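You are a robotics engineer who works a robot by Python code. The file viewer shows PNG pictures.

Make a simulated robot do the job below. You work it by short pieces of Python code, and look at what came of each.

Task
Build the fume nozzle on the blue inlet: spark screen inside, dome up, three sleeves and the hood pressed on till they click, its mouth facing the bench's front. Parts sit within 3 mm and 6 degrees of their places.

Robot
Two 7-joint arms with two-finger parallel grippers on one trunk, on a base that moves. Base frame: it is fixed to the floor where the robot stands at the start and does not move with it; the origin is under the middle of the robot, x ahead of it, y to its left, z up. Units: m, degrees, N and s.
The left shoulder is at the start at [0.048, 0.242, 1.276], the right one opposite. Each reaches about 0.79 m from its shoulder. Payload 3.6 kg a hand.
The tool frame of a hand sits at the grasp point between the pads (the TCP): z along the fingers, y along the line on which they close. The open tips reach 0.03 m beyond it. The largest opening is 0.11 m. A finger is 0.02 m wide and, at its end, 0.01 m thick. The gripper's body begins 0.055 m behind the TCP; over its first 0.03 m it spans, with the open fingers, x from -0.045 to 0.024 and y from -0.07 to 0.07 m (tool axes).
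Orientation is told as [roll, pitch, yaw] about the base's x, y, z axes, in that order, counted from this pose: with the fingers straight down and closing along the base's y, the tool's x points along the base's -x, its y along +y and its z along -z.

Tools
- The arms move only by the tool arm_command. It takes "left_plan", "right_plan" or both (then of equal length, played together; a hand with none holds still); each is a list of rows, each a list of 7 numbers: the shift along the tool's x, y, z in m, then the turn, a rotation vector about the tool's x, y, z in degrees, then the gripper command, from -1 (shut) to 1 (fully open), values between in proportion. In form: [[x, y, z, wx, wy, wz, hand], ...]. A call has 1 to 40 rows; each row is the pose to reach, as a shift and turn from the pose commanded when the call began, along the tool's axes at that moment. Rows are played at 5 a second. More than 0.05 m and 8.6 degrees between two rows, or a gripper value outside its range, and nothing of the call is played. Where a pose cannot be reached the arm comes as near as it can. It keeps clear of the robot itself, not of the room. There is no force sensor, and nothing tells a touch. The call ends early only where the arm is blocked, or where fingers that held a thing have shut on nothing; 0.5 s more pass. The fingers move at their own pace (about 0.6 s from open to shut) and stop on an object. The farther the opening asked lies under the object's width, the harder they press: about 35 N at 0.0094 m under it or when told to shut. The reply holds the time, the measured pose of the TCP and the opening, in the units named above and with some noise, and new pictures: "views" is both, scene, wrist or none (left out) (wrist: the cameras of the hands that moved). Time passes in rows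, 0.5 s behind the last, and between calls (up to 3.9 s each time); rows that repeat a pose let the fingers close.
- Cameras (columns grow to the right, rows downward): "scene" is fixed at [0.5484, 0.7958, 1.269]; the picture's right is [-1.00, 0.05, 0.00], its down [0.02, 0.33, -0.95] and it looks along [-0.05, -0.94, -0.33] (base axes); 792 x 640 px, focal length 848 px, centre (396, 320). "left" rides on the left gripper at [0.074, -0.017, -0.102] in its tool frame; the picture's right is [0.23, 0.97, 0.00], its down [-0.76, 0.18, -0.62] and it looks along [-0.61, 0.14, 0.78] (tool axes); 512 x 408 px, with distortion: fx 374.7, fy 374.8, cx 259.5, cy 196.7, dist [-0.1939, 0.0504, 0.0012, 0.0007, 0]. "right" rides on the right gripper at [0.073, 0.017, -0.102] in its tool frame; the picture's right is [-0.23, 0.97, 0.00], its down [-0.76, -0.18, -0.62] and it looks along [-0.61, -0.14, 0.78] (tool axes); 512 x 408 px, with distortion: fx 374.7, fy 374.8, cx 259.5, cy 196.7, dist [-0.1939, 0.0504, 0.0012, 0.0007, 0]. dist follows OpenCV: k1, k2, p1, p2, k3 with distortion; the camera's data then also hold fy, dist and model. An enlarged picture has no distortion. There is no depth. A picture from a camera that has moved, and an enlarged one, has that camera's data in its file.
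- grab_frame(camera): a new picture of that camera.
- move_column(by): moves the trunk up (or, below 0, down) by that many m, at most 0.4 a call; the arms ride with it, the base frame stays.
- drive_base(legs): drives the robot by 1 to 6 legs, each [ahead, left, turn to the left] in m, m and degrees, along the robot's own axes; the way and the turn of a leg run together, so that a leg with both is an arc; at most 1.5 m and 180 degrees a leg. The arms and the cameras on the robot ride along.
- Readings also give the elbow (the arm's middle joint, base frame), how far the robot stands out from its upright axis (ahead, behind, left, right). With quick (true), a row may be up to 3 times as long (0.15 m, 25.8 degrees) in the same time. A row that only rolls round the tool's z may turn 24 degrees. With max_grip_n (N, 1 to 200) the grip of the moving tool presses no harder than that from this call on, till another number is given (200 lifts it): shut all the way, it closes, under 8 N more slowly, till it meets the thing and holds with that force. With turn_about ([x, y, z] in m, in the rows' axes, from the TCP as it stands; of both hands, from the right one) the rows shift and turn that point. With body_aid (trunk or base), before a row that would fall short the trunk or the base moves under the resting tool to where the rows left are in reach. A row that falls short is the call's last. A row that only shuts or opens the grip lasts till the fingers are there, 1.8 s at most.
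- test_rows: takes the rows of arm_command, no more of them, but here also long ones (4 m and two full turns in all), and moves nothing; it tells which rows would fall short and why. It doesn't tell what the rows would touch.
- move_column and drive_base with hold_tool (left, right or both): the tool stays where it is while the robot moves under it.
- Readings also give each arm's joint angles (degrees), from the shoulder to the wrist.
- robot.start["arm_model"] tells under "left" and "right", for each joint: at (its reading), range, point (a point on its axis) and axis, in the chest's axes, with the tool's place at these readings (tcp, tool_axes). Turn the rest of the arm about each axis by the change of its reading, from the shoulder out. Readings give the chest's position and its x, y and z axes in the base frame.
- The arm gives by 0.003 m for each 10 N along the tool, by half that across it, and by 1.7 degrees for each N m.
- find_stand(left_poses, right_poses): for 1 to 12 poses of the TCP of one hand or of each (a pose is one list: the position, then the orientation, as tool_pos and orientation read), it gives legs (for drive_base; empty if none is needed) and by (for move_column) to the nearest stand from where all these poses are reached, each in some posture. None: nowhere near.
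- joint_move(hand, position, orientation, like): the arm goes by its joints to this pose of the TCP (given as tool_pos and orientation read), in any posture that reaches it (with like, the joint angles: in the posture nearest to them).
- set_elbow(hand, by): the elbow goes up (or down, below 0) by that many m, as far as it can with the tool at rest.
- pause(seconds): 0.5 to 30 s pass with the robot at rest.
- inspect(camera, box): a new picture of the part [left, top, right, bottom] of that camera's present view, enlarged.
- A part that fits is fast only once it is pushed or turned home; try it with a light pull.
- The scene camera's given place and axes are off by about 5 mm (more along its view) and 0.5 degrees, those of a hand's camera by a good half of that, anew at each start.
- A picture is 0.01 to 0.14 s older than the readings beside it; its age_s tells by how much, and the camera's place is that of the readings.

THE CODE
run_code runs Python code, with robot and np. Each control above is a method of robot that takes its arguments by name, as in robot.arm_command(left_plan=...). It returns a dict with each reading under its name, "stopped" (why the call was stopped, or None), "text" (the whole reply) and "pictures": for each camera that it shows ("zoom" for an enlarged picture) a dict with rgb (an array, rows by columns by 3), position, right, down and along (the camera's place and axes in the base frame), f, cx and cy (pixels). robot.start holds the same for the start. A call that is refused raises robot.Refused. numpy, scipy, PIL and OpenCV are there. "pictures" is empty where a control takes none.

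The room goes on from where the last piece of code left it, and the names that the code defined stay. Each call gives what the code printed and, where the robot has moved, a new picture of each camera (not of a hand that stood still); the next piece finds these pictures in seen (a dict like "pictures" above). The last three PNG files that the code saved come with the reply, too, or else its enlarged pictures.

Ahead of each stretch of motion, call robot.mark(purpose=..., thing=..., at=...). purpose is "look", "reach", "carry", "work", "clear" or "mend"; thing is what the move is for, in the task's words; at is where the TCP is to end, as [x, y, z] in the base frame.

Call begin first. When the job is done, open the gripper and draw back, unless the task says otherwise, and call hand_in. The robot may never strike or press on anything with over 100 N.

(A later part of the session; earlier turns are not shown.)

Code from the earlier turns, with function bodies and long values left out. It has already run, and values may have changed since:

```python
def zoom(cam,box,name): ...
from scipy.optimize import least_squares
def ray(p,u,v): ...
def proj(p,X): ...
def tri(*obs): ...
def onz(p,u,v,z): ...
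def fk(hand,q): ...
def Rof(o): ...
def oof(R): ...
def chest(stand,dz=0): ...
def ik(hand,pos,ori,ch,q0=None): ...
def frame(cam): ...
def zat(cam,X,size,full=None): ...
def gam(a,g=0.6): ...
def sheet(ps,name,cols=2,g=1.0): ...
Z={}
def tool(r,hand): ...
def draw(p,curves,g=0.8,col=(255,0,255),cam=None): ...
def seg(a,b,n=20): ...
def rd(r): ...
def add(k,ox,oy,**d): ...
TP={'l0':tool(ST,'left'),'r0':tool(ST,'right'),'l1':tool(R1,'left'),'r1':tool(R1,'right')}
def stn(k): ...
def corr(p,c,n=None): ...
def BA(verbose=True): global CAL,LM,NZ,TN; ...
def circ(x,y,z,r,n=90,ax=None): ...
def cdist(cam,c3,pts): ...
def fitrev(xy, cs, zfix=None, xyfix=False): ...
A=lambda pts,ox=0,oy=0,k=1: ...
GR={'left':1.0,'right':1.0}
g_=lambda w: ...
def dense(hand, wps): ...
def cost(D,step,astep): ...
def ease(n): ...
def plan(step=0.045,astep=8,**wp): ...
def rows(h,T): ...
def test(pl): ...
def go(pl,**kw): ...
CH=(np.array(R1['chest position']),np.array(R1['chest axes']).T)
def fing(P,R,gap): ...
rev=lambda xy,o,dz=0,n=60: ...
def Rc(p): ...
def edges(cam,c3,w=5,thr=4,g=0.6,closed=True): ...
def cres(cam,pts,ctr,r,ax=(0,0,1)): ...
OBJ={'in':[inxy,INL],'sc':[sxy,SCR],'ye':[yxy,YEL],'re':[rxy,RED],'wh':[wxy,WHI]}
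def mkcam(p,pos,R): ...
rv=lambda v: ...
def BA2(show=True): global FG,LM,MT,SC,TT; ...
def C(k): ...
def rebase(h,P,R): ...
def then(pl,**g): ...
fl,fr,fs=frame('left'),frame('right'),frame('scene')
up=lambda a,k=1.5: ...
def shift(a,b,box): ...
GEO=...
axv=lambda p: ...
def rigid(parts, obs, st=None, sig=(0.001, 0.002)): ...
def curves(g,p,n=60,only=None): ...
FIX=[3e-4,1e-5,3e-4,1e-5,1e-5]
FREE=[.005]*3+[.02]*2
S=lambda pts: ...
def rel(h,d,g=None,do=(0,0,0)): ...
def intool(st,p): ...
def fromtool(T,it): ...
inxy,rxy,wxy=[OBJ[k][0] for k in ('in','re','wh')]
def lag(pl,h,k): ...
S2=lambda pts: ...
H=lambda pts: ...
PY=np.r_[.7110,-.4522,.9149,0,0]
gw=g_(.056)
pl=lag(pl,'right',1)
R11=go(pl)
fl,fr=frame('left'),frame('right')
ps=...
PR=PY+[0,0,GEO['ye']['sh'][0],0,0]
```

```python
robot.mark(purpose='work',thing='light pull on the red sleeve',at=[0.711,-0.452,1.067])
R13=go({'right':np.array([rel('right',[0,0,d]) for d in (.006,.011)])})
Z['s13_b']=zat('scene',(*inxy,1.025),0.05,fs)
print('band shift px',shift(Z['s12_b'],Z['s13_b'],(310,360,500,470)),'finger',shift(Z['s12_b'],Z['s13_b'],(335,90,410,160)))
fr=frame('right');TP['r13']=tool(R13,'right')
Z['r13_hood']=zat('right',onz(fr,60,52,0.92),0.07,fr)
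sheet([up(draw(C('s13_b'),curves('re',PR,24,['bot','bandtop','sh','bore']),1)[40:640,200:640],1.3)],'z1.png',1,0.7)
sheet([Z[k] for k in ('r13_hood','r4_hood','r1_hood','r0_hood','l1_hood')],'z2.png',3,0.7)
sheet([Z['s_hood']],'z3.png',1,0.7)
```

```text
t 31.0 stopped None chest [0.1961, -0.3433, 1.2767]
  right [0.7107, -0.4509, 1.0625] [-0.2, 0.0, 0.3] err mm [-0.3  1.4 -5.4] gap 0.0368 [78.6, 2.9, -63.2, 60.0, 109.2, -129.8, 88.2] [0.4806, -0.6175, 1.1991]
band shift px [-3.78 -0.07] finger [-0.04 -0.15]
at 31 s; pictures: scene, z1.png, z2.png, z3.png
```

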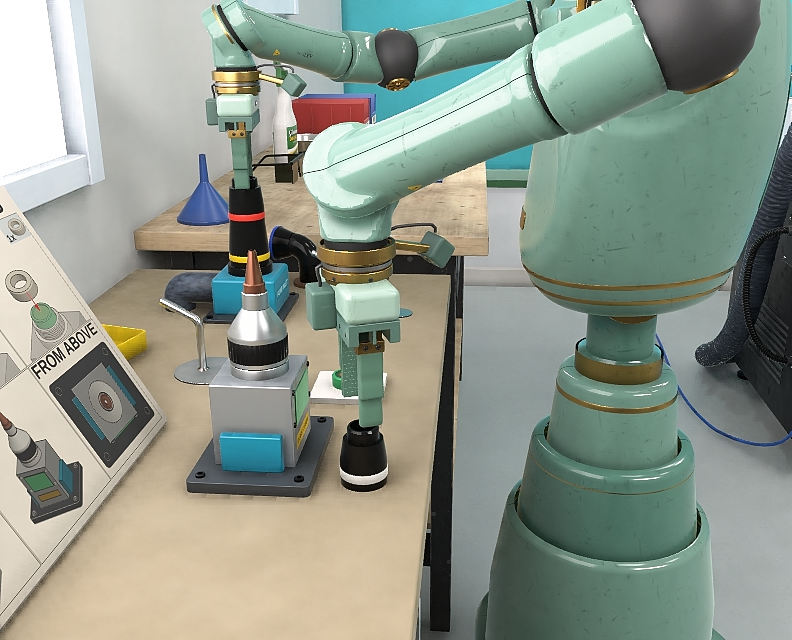

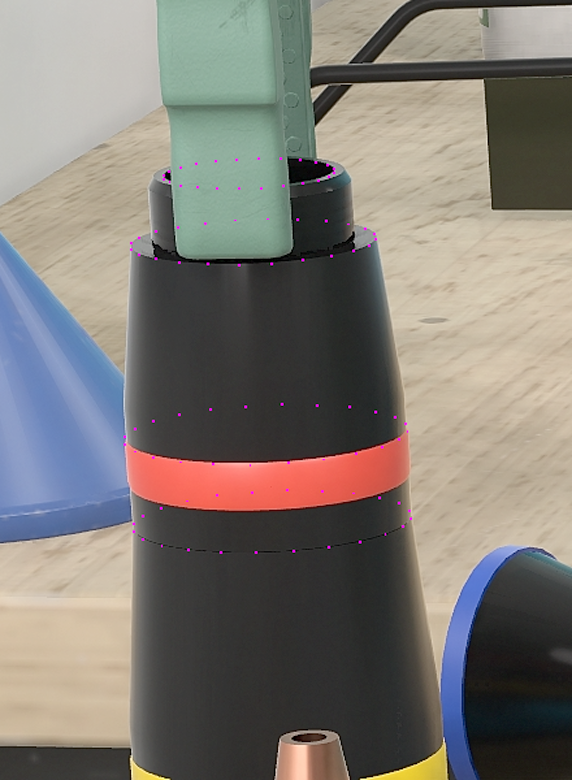

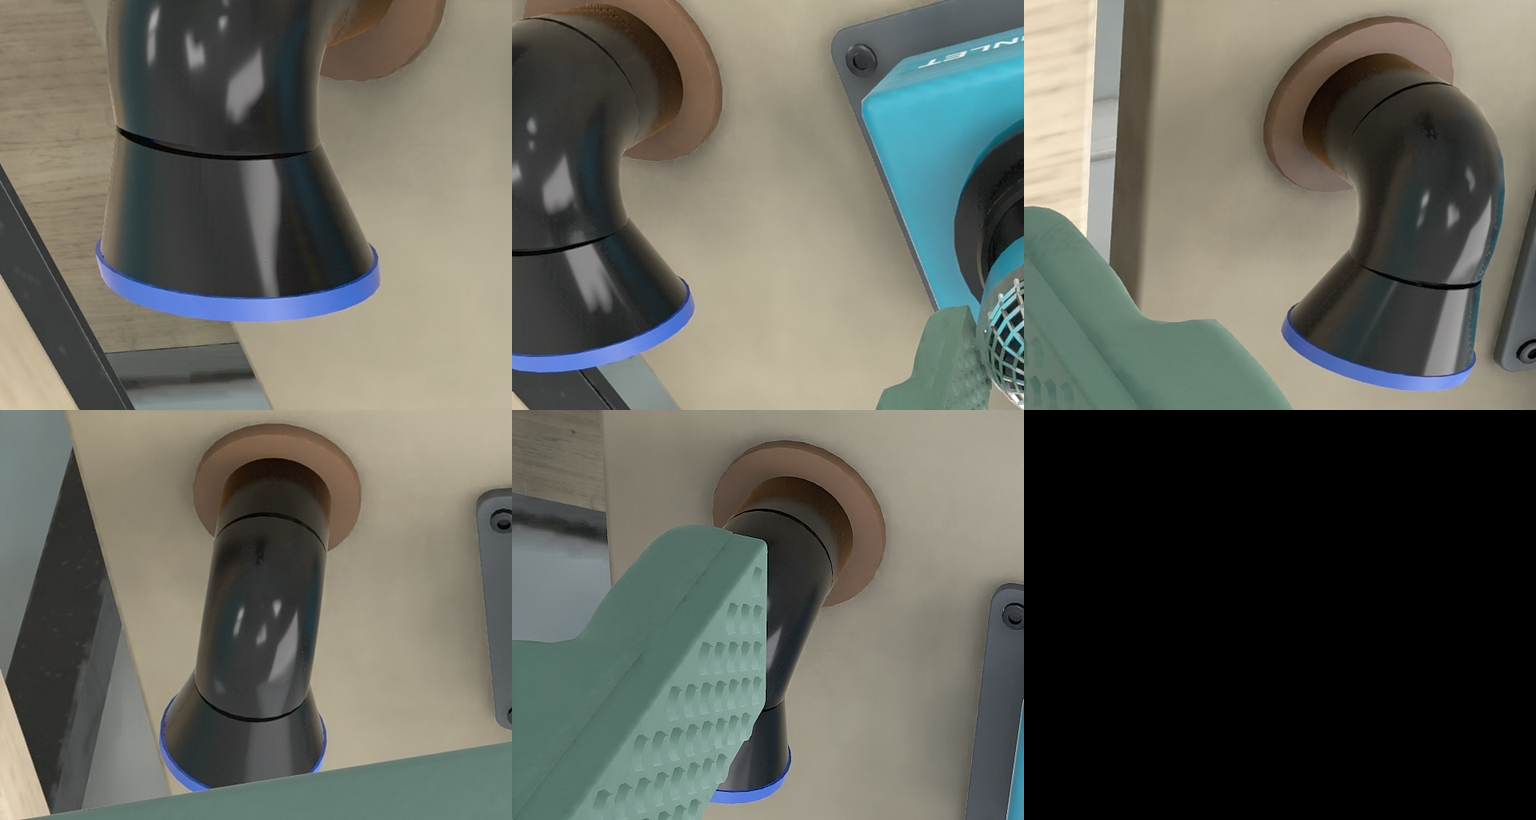

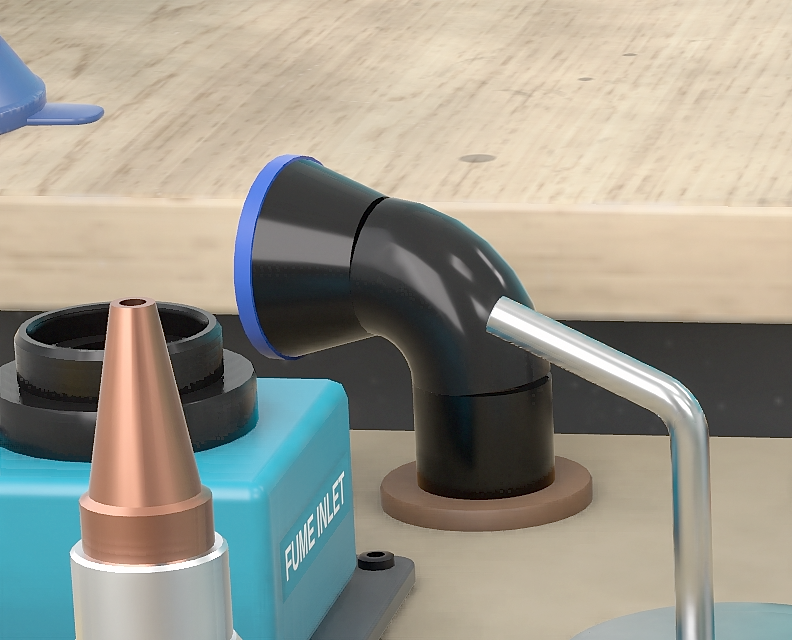

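```python
TT['r13']=(np.array([.711,-.4522,1.0638]),Rof([-.2,0,.3]))
hb=[('s_hood',A([(419,484),(555,480),(487,500)])),('r1_hood',A([(1303,125),(1375,53),(1325,76)],1024)),('l1_hood',A([(790,477),(852,537),(832,496)],512,410)),('r0_hood',A([(273,458),(230,480),(322,482)],0,410)),('r4_hood',A([(683,90),(665,35)],512))]
hs=[('s_hood',A([(470,395),(550,378)])),('r1_hood',A([(1420,83),(1370,110)],1024)),('l1_hood',A([(765,510),(832,570)],512,410)),('r0_hood',A([(272,514)],0,410)),('r4_hood',A([(540,17),(630,82)],512))]
hm=[('r13_hood',A([(100,275),(150,307),(260,322),(340,312),(380,283)])),('r4_hood',A([(694,310),(650,346),(600,364),(530,372)],512)),('r1_hood',A([(1283,334),(1330,366),(1400,388),(1450,390),(1474,375)],1024)),('s_hood',A([(234,270),(245,200),(270,161),(242,325),(265,355)])),('r0_hood',A([(165,760),(185,786),(322,760)],0,410)),('l1_hood',A([(750,803),(785,781)],512,410))]
def mouth(base,psi,d,h,e):
    u=np.array([np.cos(psi),np.sin(psi),0]);return np.array(base)+d*u+[0,0,h],u*np.cos(e)+[0,0,np.sin(e)]
def f(x):
    b=x[:3]/1e3;res=[cres(C(k),p,b,x[3]/1e3) for k,p in hb]+[cres(C(k),p,b+[0,0,x[9]/1e3],x[3]/1e3) for k,p in hs]
    c,a=mouth(b,np.radians(x[4]),x[5]/1e3,x[6]/1e3,np.radians(x[7]))
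    res+=[cdist(C(k),circ(*c,x[8]/1e3,720,a),p) for k,p in hm]
    return np.concatenate(res)
s=least_squares(f,[622,-582,846,19.5,-15,65,68,15,29,30],diff_step=1e-5,loss='soft_l1');HP=s.x
print(HP,np.sqrt(np.mean(s.fun**2)),np.sqrt(np.diag(np.linalg.inv(s.jac.T@s.jac))))
for a,b in (('IA','IB'),('IC','ID')): d=LM[b]-LM[a];print('inlet edge',np.degrees(np.arctan2(d[1],d[0]))-90)
for a,b in (('IA','IC'),('IB','ID'),('LB','LC')): d=LM[b]-LM[a];print('side',np.degrees(np.arctan2(d[1],d[0])))
e1,e2=onz(C(fs),450,276,.84),onz(C(fs),418,639,.84);print('bench',e1,e2,np.degrees(np.arctan2(*(e2-e1)[[1,0]]))-90)
q0=R13['right_joint angles']
for yaw in (HP[4],): print(yaw,*ik('right',(*HP[:2]/1e3,0.90),(0,0,yaw),CH,q0))
for P,ys in (((*inxy,1.13),np.arange(-10,-200,-30)),((*inxy,1.13),np.arange(-10,180,30))):
    q=q0
    for y in ys: q,e=ik('right',P,(0,0,y),CH,q);print(y,q.round(0),round(e,1))
```

```text
[ 626.2065 -581.3503  845.6137   19.2546  -23.2492   61.2553   61.4052
    1.5314   28.9612   30.4992] 1.5156996471442896 [0.1355 0.1829 0.2783 0.1545 0.2877 0.3119 0.6154 1.0136 0.1899 0.3038]
inlet edge -8.048504663448782
inlet edge -8.141543171497005
side -8.282014847200326
side -7.83277344295921
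side -8.28664170654898
bench [ 0.3866 -0.6075  0.84  ] [0.5119 0.3029 0.84  ] -7.8366196567843645
-23.249247903297967 [  54.1303   28.1014  -62.4145   83.9076   90.948  -111.2015   97.6914] 0.00010827226689649921
-10 [  87.    3.  -66.   59.  121. -134.  103.] 0.0
-40 [  90.    5.  -72.   59.  123. -129.  130.] 0.0
-70 [  93.    5.  -77.   59.  126. -124.  158.] 0.0
-100 [ 112.    3. -115.   59.  146.  -96.  170.] 0.0
-130 [ 126.   -0. -142.   71.  162.  -64.  170.] 45.4
-160 [ 128.    9. -145.   82.  162.  -41.  170.] 119.5
-190 [ 125.   19. -145.   96.  162.  -11.  170.] 185.5
-10 [  87.    3.  -66.   59.  121. -134.  103.] 0.0
20 [  85.    2.  -60.   59.  120. -140.   76.] 0.0
50 [  82.    0.  -54.   59.  118. -147.   49.] 0.0
80 [  79.   -2.  -48.   59.  117. -154.   23.] 0.0
110 [  77.   -4.  -42.   59.  118. -162.   -2.] 0.0
140 [  77.   -4.  -42.   59.  118. -162.  -32.] 0.0
170 [  77.   -4.  -42.   59.  118. -162.  -62.] 0.0
at 31 s; pictures: none, as the robot has not moved
```

```python
hxy=HP[:2]/1e3;psi=HP[4];gh=g_(.060)
robot.mark(purpose='clear',thing='red sleeve',at=[0.711,-0.452,1.067])
r=go({'right':np.array([rel('right',[0,0,0],gh)])})
pl=plan(step=0.04,right=[[.711,-.4523,1.125,0,0,0,gh],[*hxy,1.10,0,0,psi,gh],[*hxy,0.97,0,0,psi,gh],[*hxy,0.8905,0,0,psi,gh]],
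        left=[[*wxy,0.9175,0,0,14,gw]])
pl=then(pl,left=-1)
print(pl['right'][:,[0,1,2,5]])
t=robot.test_rows(**{h+'_plan':rows(h,T) for h,T in pl.items()})['text'];print(t)
assert 'every row is in reach' in t
robot.mark(purpose='reach',thing='white sleeve (left hand) and the hood (right hand)',at=[*map(float,hxy),0.89])
R14=go(pl)
fl,fr=frame('left'),frame('right');TP['l14']=tool(R14,'left');TP['r14']=tool(R14,'right')
Z['r14_b']=zat('right',(*hxy,0.875),0.085,fr)
Z['l14_b']=zat('left',(*wxy,0.88),0.07,fl)
Z['s14_w']=zat('scene',(*wxy,0.885),0.05,fs)
Z['s14_h']=zat('scene',(*hxy,0.90),0.05,fs)
GEO['ho']={'bot':(0,.0195),'seam':(.0305,.0195)};PH=np.r_[HP[:3]/1e3,0,0]
sheet([up(draw(C('r14_b'),curves('ho',PH,24),1),2)],'z1.png',1,0.6)
sheet([draw(C('s14_w'),rev(*OBJ['wh'],n=24),1),draw(C('s14_h'),fing(np.r_[hxy,.8905],Rof([0,0,psi]),.06),1)],'z2.png',2,0.7)
```

```text
t 31.7 stopped None chest [0.194, -0.3438, 1.2769]
  right [0.7103, -0.4522, 1.0672] [-0.2, 0.0, 0.2] err mm [-0.7  0.1 -0.7] gap 0.0598 [78.9, 2.8, -63.1, 59.7, 109.6, -130.0, 88.3] [0.4832, -0.6189, 1.2046]
[[  0.7101  -0.4536   1.0828   0.0058]
 [  0.7011  -0.4674   1.1069  -2.631 ]
 [  0.6813  -0.4976   1.1147  -8.1449]
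 [  0.6609  -0.5285   1.1096 -13.7294]
 [  0.6421  -0.5571   1.095  -18.8828]
 [  0.6293  -0.5766   1.0663 -22.3973]
 [  0.6262  -0.5814   1.0296 -23.2492]
 [  0.6262  -0.5814   0.9922 -23.2492]
 [  0.6262  -0.5814   0.9547 -23.2492]
 [  0.6262  -0.5814   0.9226 -23.2492]
 [  0.6262  -0.5814   0.9012 -23.2492]
 [  0.6262  -0.5814   0.8905 -23.2492]
 [  0.6262  -0.5814   0.8905 -23.2492]]
every row is in reach
t 35.2 stopped None chest [0.1935, -0.3439, 1.2773]
  right [0.6244, -0.58, 0.8885] [0.1, -0.2, -23.4] err mm [-1.8  1.4 -2. ] gap 0.0598 [53.9, 28.0, -64.0, 83.1, 89.3, -108.2, 96.7] [0.3859, -0.7425, 1.097]
  left [0.5492, 0.0752, 0.9182] [-0.1, 0.0, 14.2] err mm [2.  0.6 0.7] gap 0.0299 [97.2, 87.4, -125.5, 111.0, -122.2, 70.0, -149.5] [0.333, 0.1926, 1.261]
at 35 s; pictures: scene, right, left, z1.png, z2.png
```

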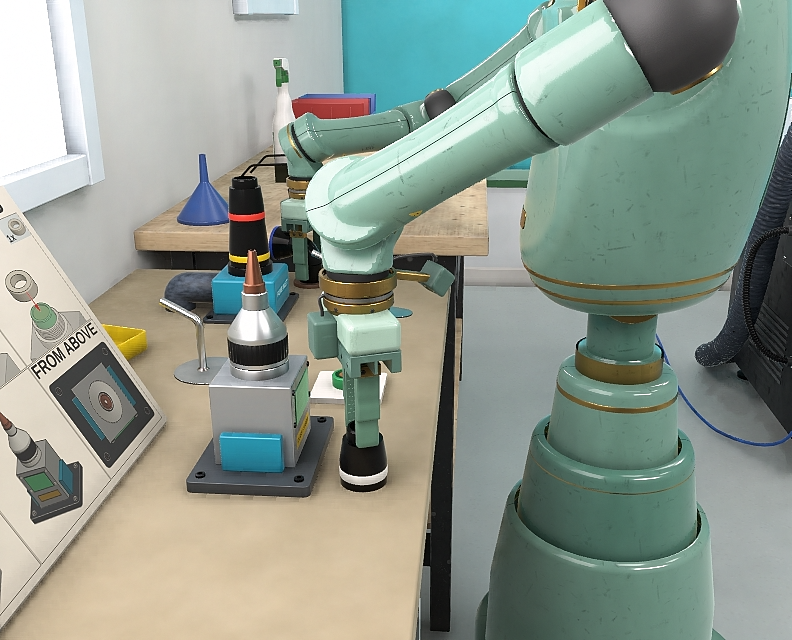

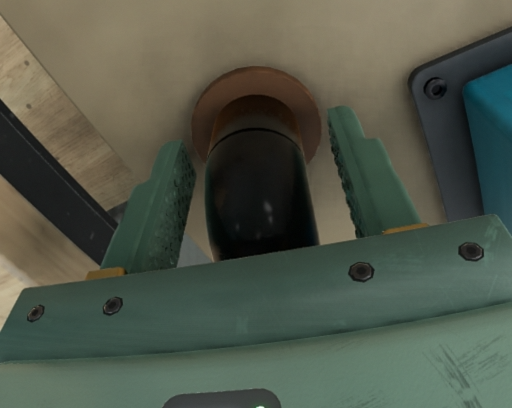

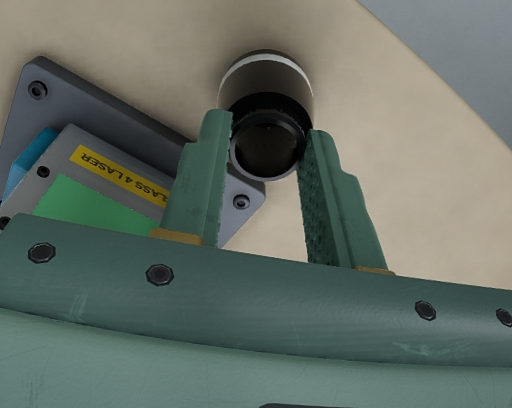

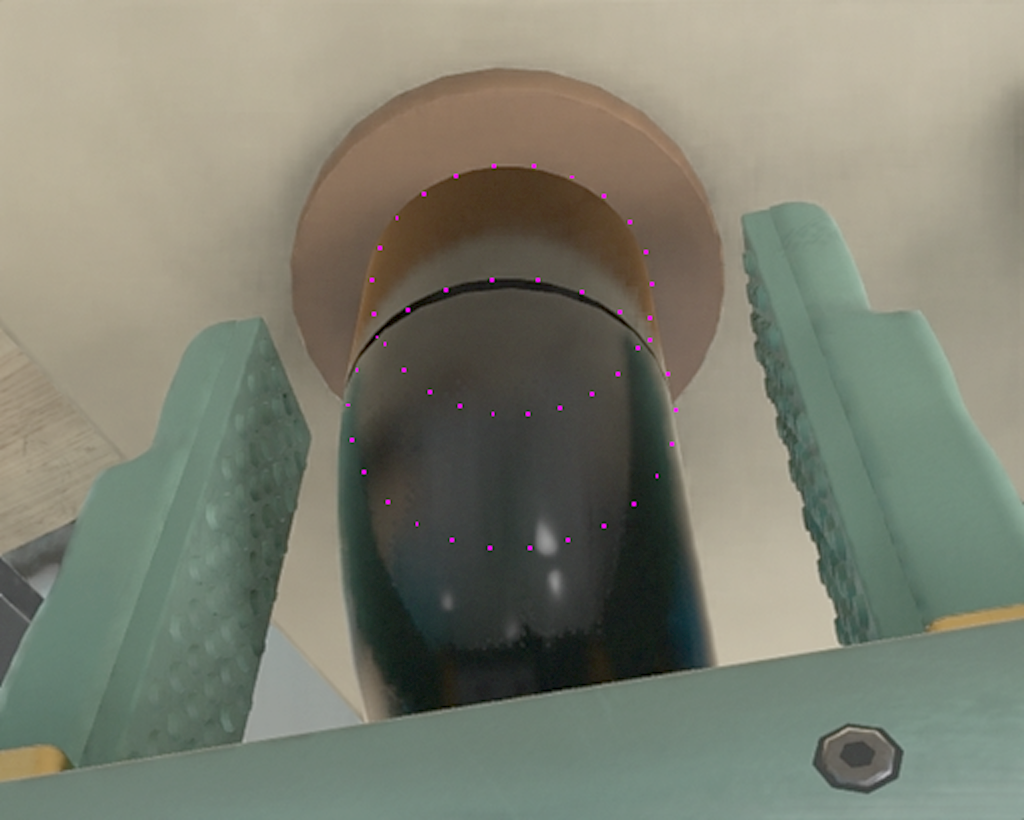

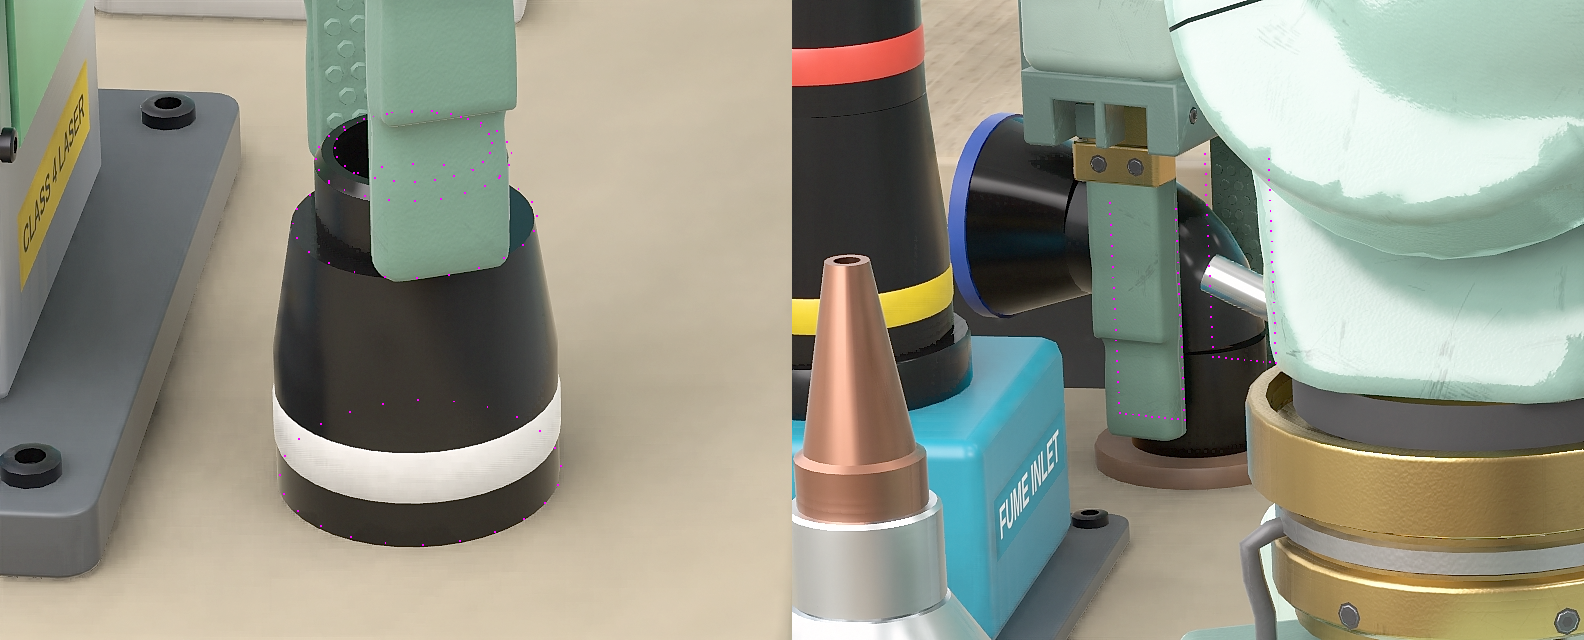

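```python
pl=plan(left=[[*wxy,1.06,0,0,14,-1],[.545,-.17,1.15,0,0,11,-1],[.7115,-.452,1.22,0,0,8,-1],[.7115,-.452,1.128,0,0,8,-1]])
t=robot.test_rows(left_plan=rows('left',pl['left']))['text'];print(t,pl['left'][:,:3]);assert 'every row is in reach' in t
robot.mark(purpose='carry',thing='white sleeve onto the red sleeve',at=[0.7115,-0.452,1.128])
R15=go(pl)
fl=frame('left');TP['l15']=tool(R15,'left')
Z['l15_b']=zat('left',(*inxy,1.07),0.09,fl)
Z['s15_b']=zat('scene',(*inxy,1.075),0.05,fs)
sheet([up(draw(C('l15_b'),curves('re',PR,24,['sh','bandtop'])+[LM['ID'],LM['IC']],1),2)],'z1.png',1,0.5)
sheet([up(draw(C('s15_b'),curves('re',PR,24,['sh']),1)[40:640,200:640],2)],'z2.png',1,0.7)
```

```text
every row is in reach [[ 0.5472  0.0741  0.9349]
 [ 0.5472  0.07    0.9693]
 [ 0.5471  0.0574  1.0108]
 [ 0.5469  0.0351  1.0479]
 [ 0.5466  0.0039  1.0778]
 [ 0.5462 -0.0337  1.0994]
 [ 0.5469 -0.0744  1.1146]
 [ 0.5517 -0.1151  1.1286]
 [ 0.5606 -0.1556  1.1416]
 [ 0.573  -0.1954  1.1537]
 [ 0.5886 -0.2343  1.1648]
 [ 0.6068 -0.2723  1.1751]
 [ 0.6273 -0.3094  1.1846]
 [ 0.649  -0.3462  1.1921]
 [ 0.6711 -0.3835  1.1945]
 [ 0.6927 -0.4201  1.1868]
 [ 0.7071 -0.4445  1.1637]
 [ 0.7111 -0.4513  1.1404]
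 [ 0.7115 -0.452   1.128 ]]
t 39.4 stopped None chest [0.1937, -0.3442, 1.2773]
  left [0.7126, -0.4505, 1.1294] [0.0, -0.2, 8.4] err mm [1.1 1.5 1.4] gap 0.0299 [104.1, -7.0, -100.9, 44.6, -109.0, 107.1, -146.8] [0.5377, -0.2177, 1.322]
at 39 s; pictures: scene, left, z1.png, z2.png
```

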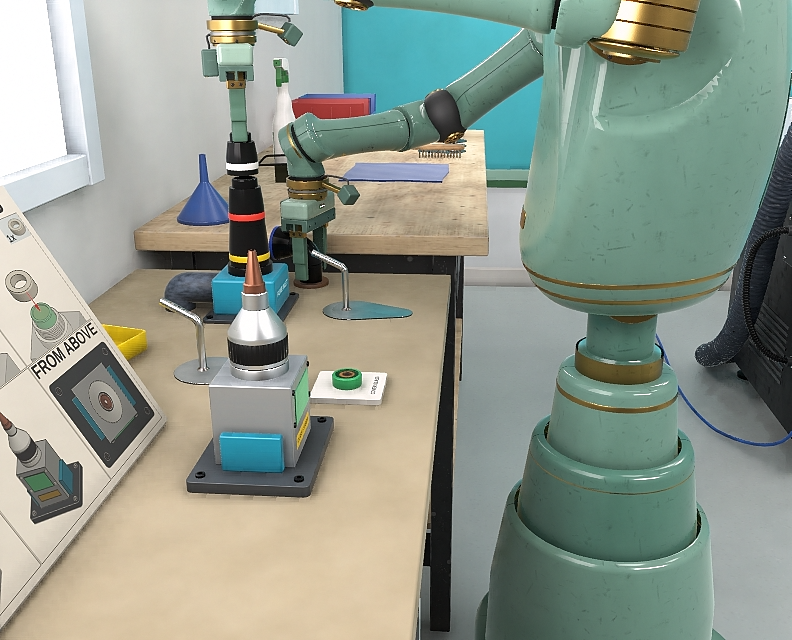

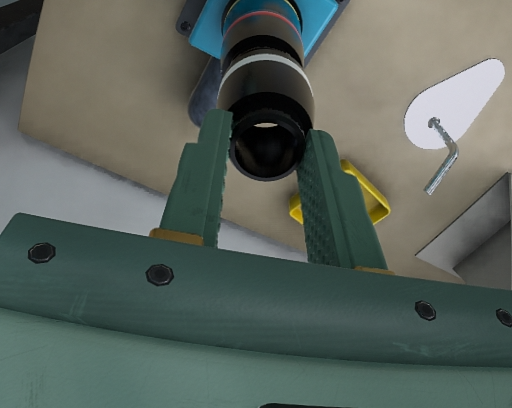

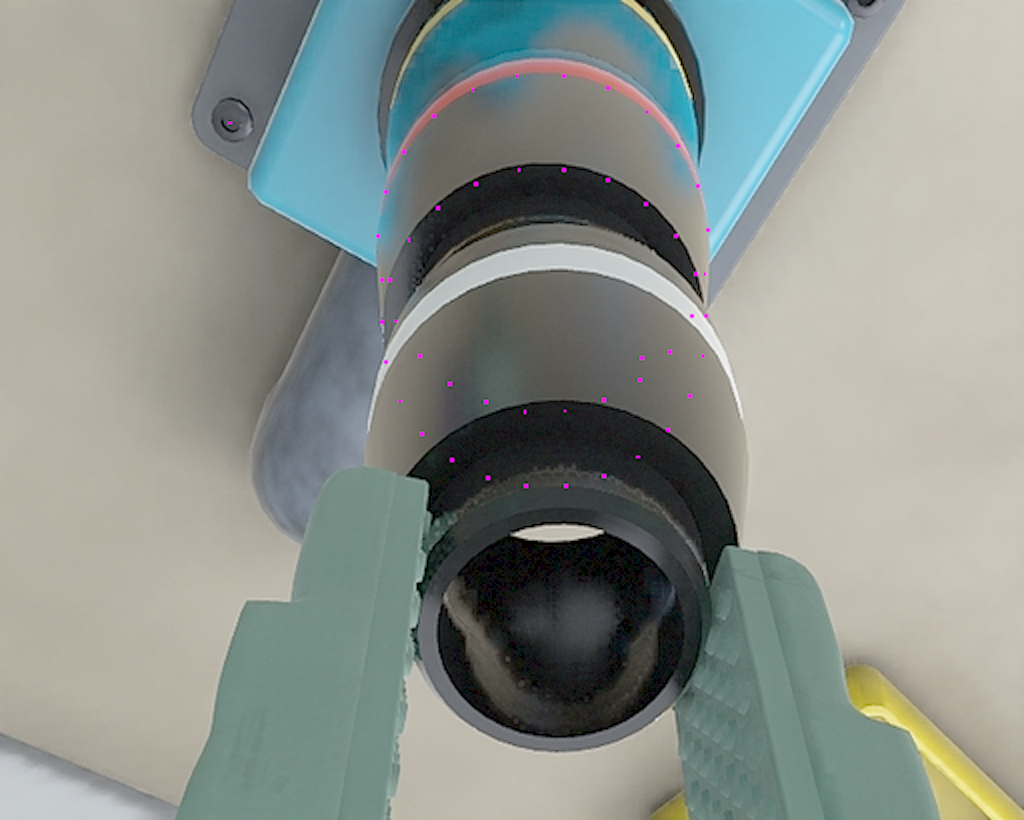

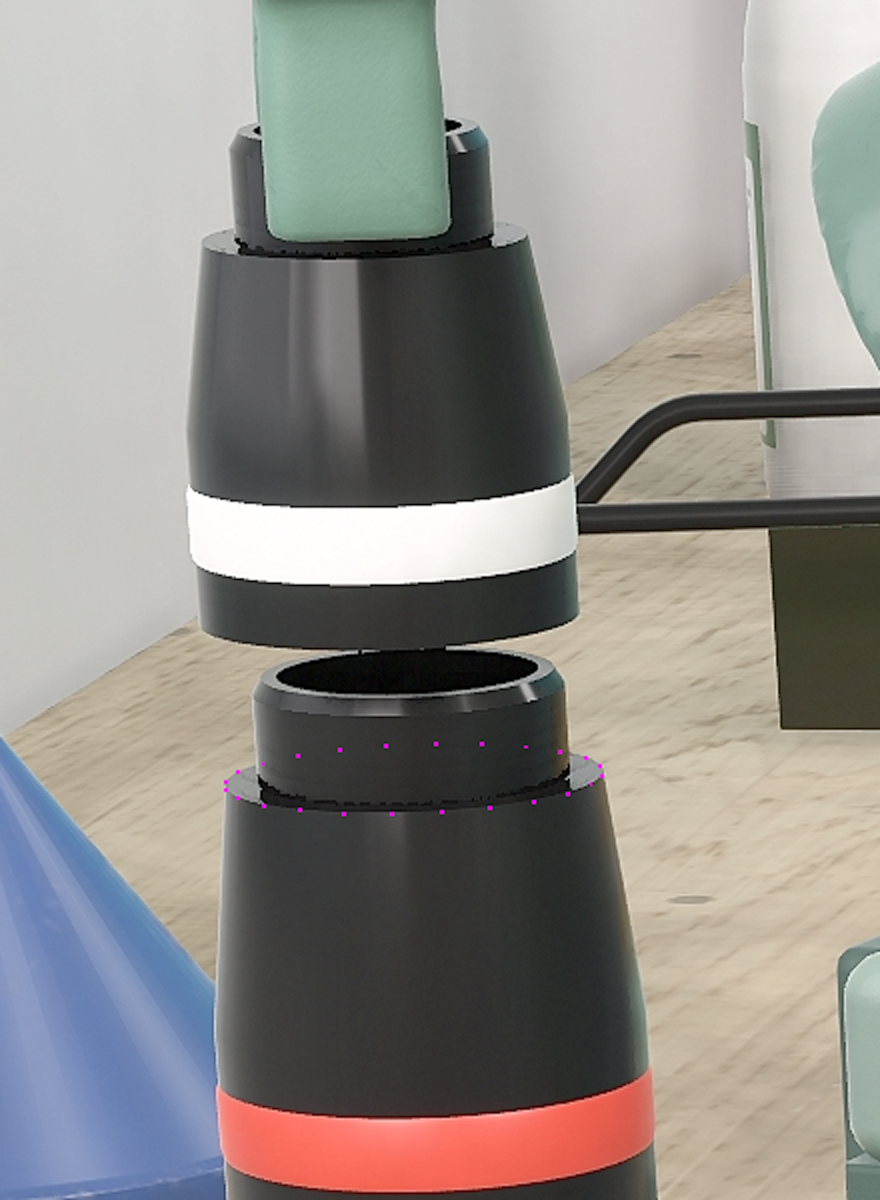

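```python
ps=rigid({'t':('re',PR,FIX),'i':('in',PY,FIX),'h':('wh',[*inxy,1.05,0,0],FREE)},[
('i','collar','l15_b',H([(378,110),(706,115)])),('t','bandtop','l15_b',H([(542,72),(440,110),(645,110)])),('t','sh','l15_b',H([(544,164),(440,203),(650,203),(383,310),(705,300)])),
('lm','IC','l15_b',H([(231,121)])),
('t','spig','s15_b',S2([(251,694),(566,683),(400,714)])),('t','bore','s15_b',S2([(275,677),(540,667),(400,694)])),('t','sh','s15_b',S2([(224,786),(605,771),(400,812)])),
('h','bore','l15_b',H([(437,628),(684,632),(560,523),(560,738)])),('h','sh','l15_b',H([(560,400),(410,474),(738,545),(670,431)])),
('h','bandtop','l15_b',H([(556,270),(440,309),(675,312)])),('h','bot','l15_b',H([(556,223)])),
('h','bore','s15_b',S2([(253,130),(461,124)])),('h','spig','s15_b',S2([(229,148),(489,141)])),('h','sh','s15_b',S2([(202,242),(527,232),(360,260)])),
('h','bandtop','s15_b',S2([(187,489),(576,475),(380,507)])),('h','bot','s15_b',S2([(199,625),(580,611),(380,649),(260,644),(520,636)]))],'l15')
off=ps['h'][:3]-ps['t'][:3]-[0,0,GEO['re']['sh'][0]];print('offset',off*1000)
```

```text
rms 0.63
tool [ 0.7127 -0.4505  1.1306] [-0.0093 -0.1942  8.4086] reading [ 0.7126 -0.4505  1.1294]
t [ 0.7109 -0.4522  0.9771] tilt [-0. -0.] in tool [ 0.0026 -0.0014  0.1535]
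i [ 0.711  -0.4522  0.9149] tilt [ 0. -0.] in tool [ 0.0027 -0.0014  0.2157]
h [ 0.7124 -0.45    1.0512] tilt [-0.17 -0.41] in tool [0.0006 0.0005 0.0794]
offset [ 1.4554  2.1849 19.9001]
at 39 s; pictures: none, as the robot has not moved
```

```python
rebase('left',*TT['l15'])
robot.mark(purpose='work',thing='press the white sleeve on till it clicks',at=[0.711,-0.452,1.110])
R16=go({'left':np.array([rel('left',[-.0014,-.0018,-d]) for d in (.002,.006,.011,.016,.021,.025,.027)])})
Z['s16_b']=zat('scene',(*inxy,1.075),0.05,fs)
PR[2]=.9771;PW=PR+[0,0,GEO['re']['sh'][0],0,0]
sheet([up(draw(C('s16_b'),curves('wh',PW,24,['bot','bandtop','sh','bore']),1)[40:640,200:640],2)],'z2.png',1,0.7)
```

```text
t 41.0 stopped None chest [0.1935, -0.3426, 1.2775]
  left [0.7109, -0.4521, 1.1102] [0.1, -0.3, 8.4] err mm [-0.4  0.2  6.6] gap 0.0299 [101.9, -7.5, -101.3, 44.3, -109.5, 104.9, -145.5] [0.5379, -0.2177, 1.308]
at 41 s; pictures: scene, left, z2.png
```

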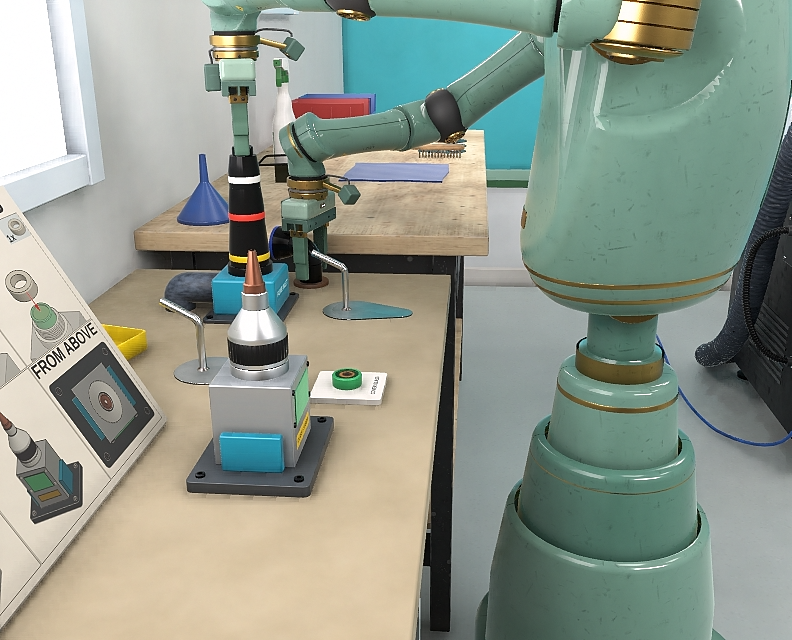

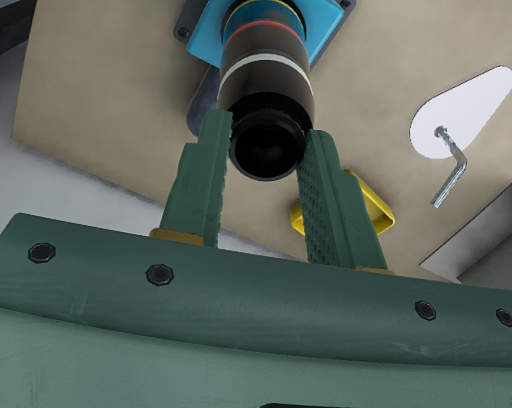

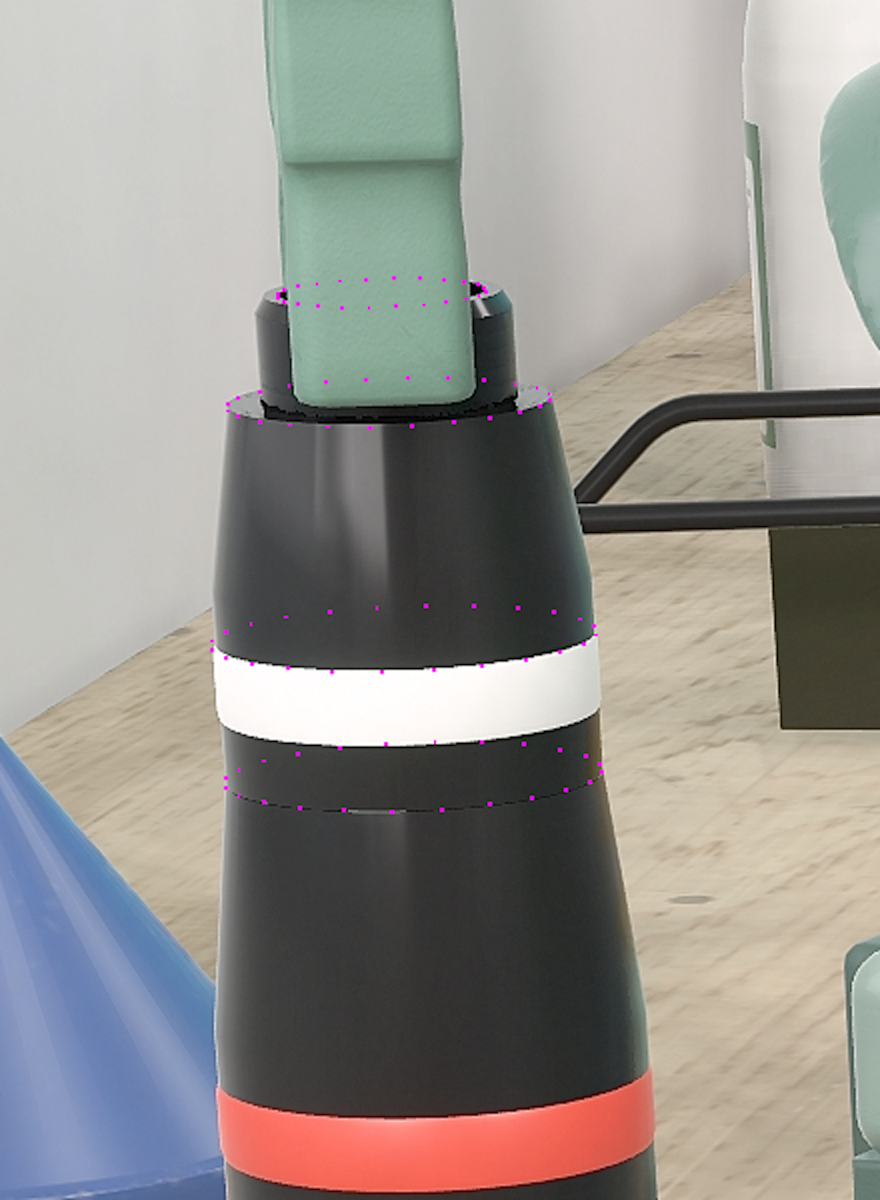

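```python
robot.mark(purpose='work',thing='light pull on the white sleeve',at=[0.711,-0.452,1.114])
R17=go({'left':np.array([rel('left',[0,0,d]) for d in (.006,.0113)])})
Z['s17_b']=zat('scene',(*inxy,1.075),0.05,fs)
print('band shift px',shift(Z['s16_b'],Z['s17_b'],(315,345,490,470)),'finger',shift(Z['s16_b'],Z['s17_b'],(345,90,425,160)))
sheet([up(draw(C('s17_b'),curves('wh',PW,24,['bot','bandtop','sh','bore']),1)[40:640,200:640],1.3)],'z1.png',1,0.7)
pr=rigid({'t':('ho',PH,[1e-5]*5)},[('t','bot','r14_b',H([(508,166),(420,195),(600,196),(375,260),(645,262)])),('t','seam','r14_b',H([(508,279),(410,307),(610,307),(356,362),(660,362)]))],'r14')
```

```text
t 41.6 stopped None chest [0.1944, -0.3438, 1.277]
  left [0.7113, -0.4523, 1.1102] [0.2, -0.1, 8.4] err mm [-0.  -0.  -4.7] gap 0.0299 [102.1, -7.4, -101.4, 44.7, -109.3, 105.1, -145.4] [0.5384, -0.22, 1.3114]
band shift px [ 2.12 -0.23] finger [-0.84 -0.5 ]
rms 0.46
tool [ 0.6245 -0.5796  0.8887] [  0.103   -0.1808 -23.3998] reading [ 0.6244 -0.58    0.8885]
t [ 0.6262 -0.5814  0.8456] tilt [-0.  0.] in tool [-0.0022 -0.001   0.0431]
at 42 s; pictures: scene, z1.png
```

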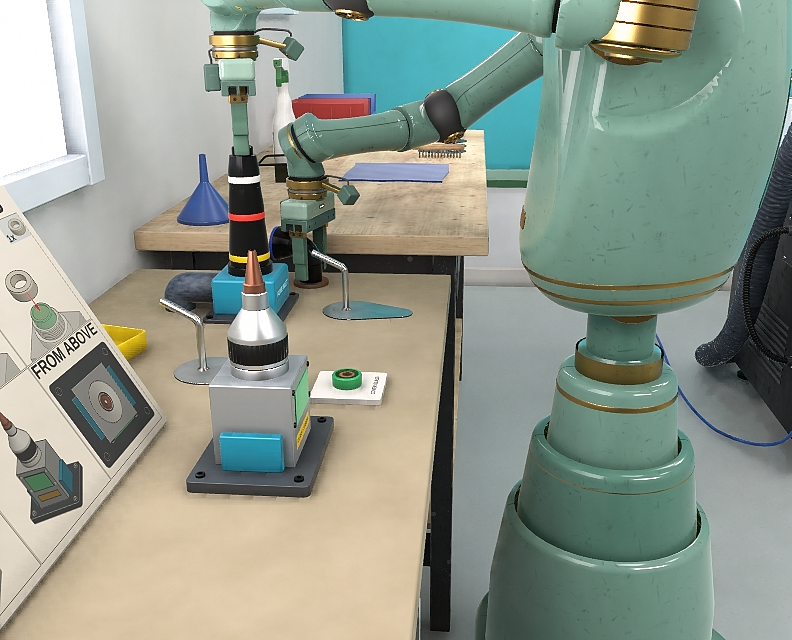

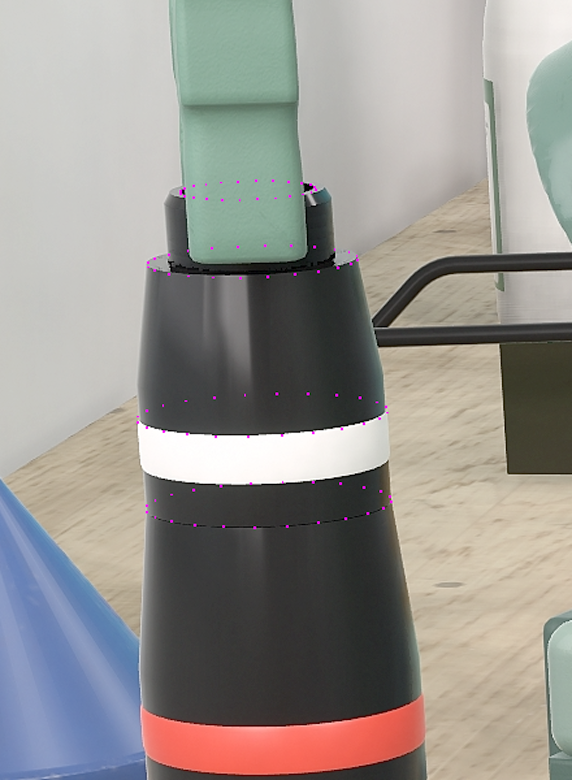

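```python
rebase('right',*TT['r14'])
gl_=g_(.056)
first=np.array(rel('left',[0,0,0],gl_));GR['left']=gl_
pl=plan(left=[[.711,-.452,1.21,0,0,8.4,gl_],[.54,-.08,1.19,0,0,20,gl_]],right=[[*hxy,0.8887,0,0,psi,gh]])
pl={'left':np.vstack([first,pl['left']]),'right':np.vstack([pl['right'],np.r_[pl['right'][-1][:6],-1]])}
t=robot.test_rows(**{h+'_plan':rows(h,T) for h,T in pl.items()})['text'];print(t,pl['left'][:4]);assert 'every row is in reach' in t
robot.mark(purpose='clear',thing='white sleeve (right hand grips the hood)',at=[0.54,-0.08,1.19])
R18=go(pl)
fr=frame('right');TP['r18']=tool(R18,'right')
Z['r18_b']=zat('right',(*hxy,0.875),0.085,fr)
Z['s18_h']=zat('scene',(*hxy,0.90),0.05,fs)
c,a=mouth(PH[:3],np.radians(psi),HP[5]/1e3,HP[6]/1e3,np.radians(HP[7]))
sheet([up(Z['r18_b']['rgb'],1.5),draw(C('s18_h'),curves('ho',PH,24)+[circ(*c,HP[8]/1e3,24,a)],1)],'z1.png',2,0.6)
YF=171.9
plh=plan(right=[[*hxy,0.97,0,0,psi,-1],[*hxy,1.08,0,0,55,-1],[*hxy,1.19,0,0,125,-1],[.711,-.4522,1.20,0,0,YF,-1],[.711,-.4522,1.1405,0,0,YF,-1]])
print(plh['right'][:,[0,1,2,5]]);test(plh)
```

```text
every row is in reach [[ 0.7113 -0.4523  1.1149 -0.0093 -0.1942  8.4086  0.0182]
 [ 0.7097 -0.4488  1.1321 -0.0076 -0.1588  8.5136  0.0182]
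 [ 0.6994 -0.4265  1.1569 -0.0051 -0.1056  9.205   0.0182]
 [ 0.6823 -0.3893  1.1736 -0.0032 -0.0674 10.361   0.0182]]
t 45.1 stopped None chest [0.1941, -0.3446, 1.2769]
  left [0.5424, -0.0806, 1.191] [-0.4, -0.1, 19.7] err mm [ 2.4 -0.6  1. ] gap 0.0559 [124.4, 73.4, -100.7, 128.9, -113.9, 121.7, -137.7] [0.3933, 0.1659, 1.3297]
  right [0.6273, -0.5817, 0.8875] [0.0, 0.4, -23.4] err mm [ 1.1 -0.3 -1.2] gap 0.0385 [54.2, 27.7, -63.9, 82.0, 89.8, -108.5, 96.1] [0.385, -0.7397, 1.0981]
[[  0.6262  -0.5814   0.9064 -22.7708]
 [  0.6262  -0.5814   0.9416 -18.6006]
 [  0.6262  -0.5814   0.9722 -10.7523]
 [  0.6262  -0.5814   0.9923  -2.904 ]
 [  0.6262  -0.5814   1.0078   4.9444]
 [  0.6262  -0.5814   1.0205  12.7927]
 [  0.6262  -0.5814   1.0317  20.641 ]
 [  0.6262  -0.5814   1.0429  28.4894]
 [  0.6262  -0.5814   1.0542  36.3377]
 [  0.6262  -0.5814   1.0656  44.186 ]
 [  0.6262  -0.5814   1.0771  52.0343]
 [  0.6262  -0.5814   1.0888  59.8827]
 [  0.6262  -0.5814   1.1006  67.731 ]
 [  0.6262  -0.5814   1.1126  75.5793]
 [  0.6262  -0.5814   1.1247  83.4276]
 [  0.6262  -0.5813   1.137   91.276 ]
 [  0.627   -0.5802   1.1488  99.1243]
 [  0.6289  -0.5772   1.1596 106.9726]
 [  0.6323  -0.5721   1.1694 114.8209]
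 [  0.6372  -0.5646   1.1781 122.6693]
 [  0.644   -0.5542   1.1853 130.5176]
 [  0.653   -0.5405   1.1909 138.3659]
 [  0.6647  -0.5227   1.1944 146.2143]
 [  0.6788  -0.5013   1.1952 154.0626]
 [  0.6929  -0.4797   1.1907 161.9109]
 [  0.7051  -0.4612   1.1759 168.638 ]
 [  0.7105  -0.453    1.1531 171.6035]
 [  0.711   -0.4522   1.1405 171.9   ]]
right hand would fall short: row 25, 26, 27, 28 (row 25: joint 5, 7 at its end (1 is at the shoulder); short by 0.007 m and 86.0 degrees; another posture of the arm reaches the last pose; with body_aid the robot looks for a place from which the rows are in reach)
at 45 s; pictures: scene, right, left, z1.png
```

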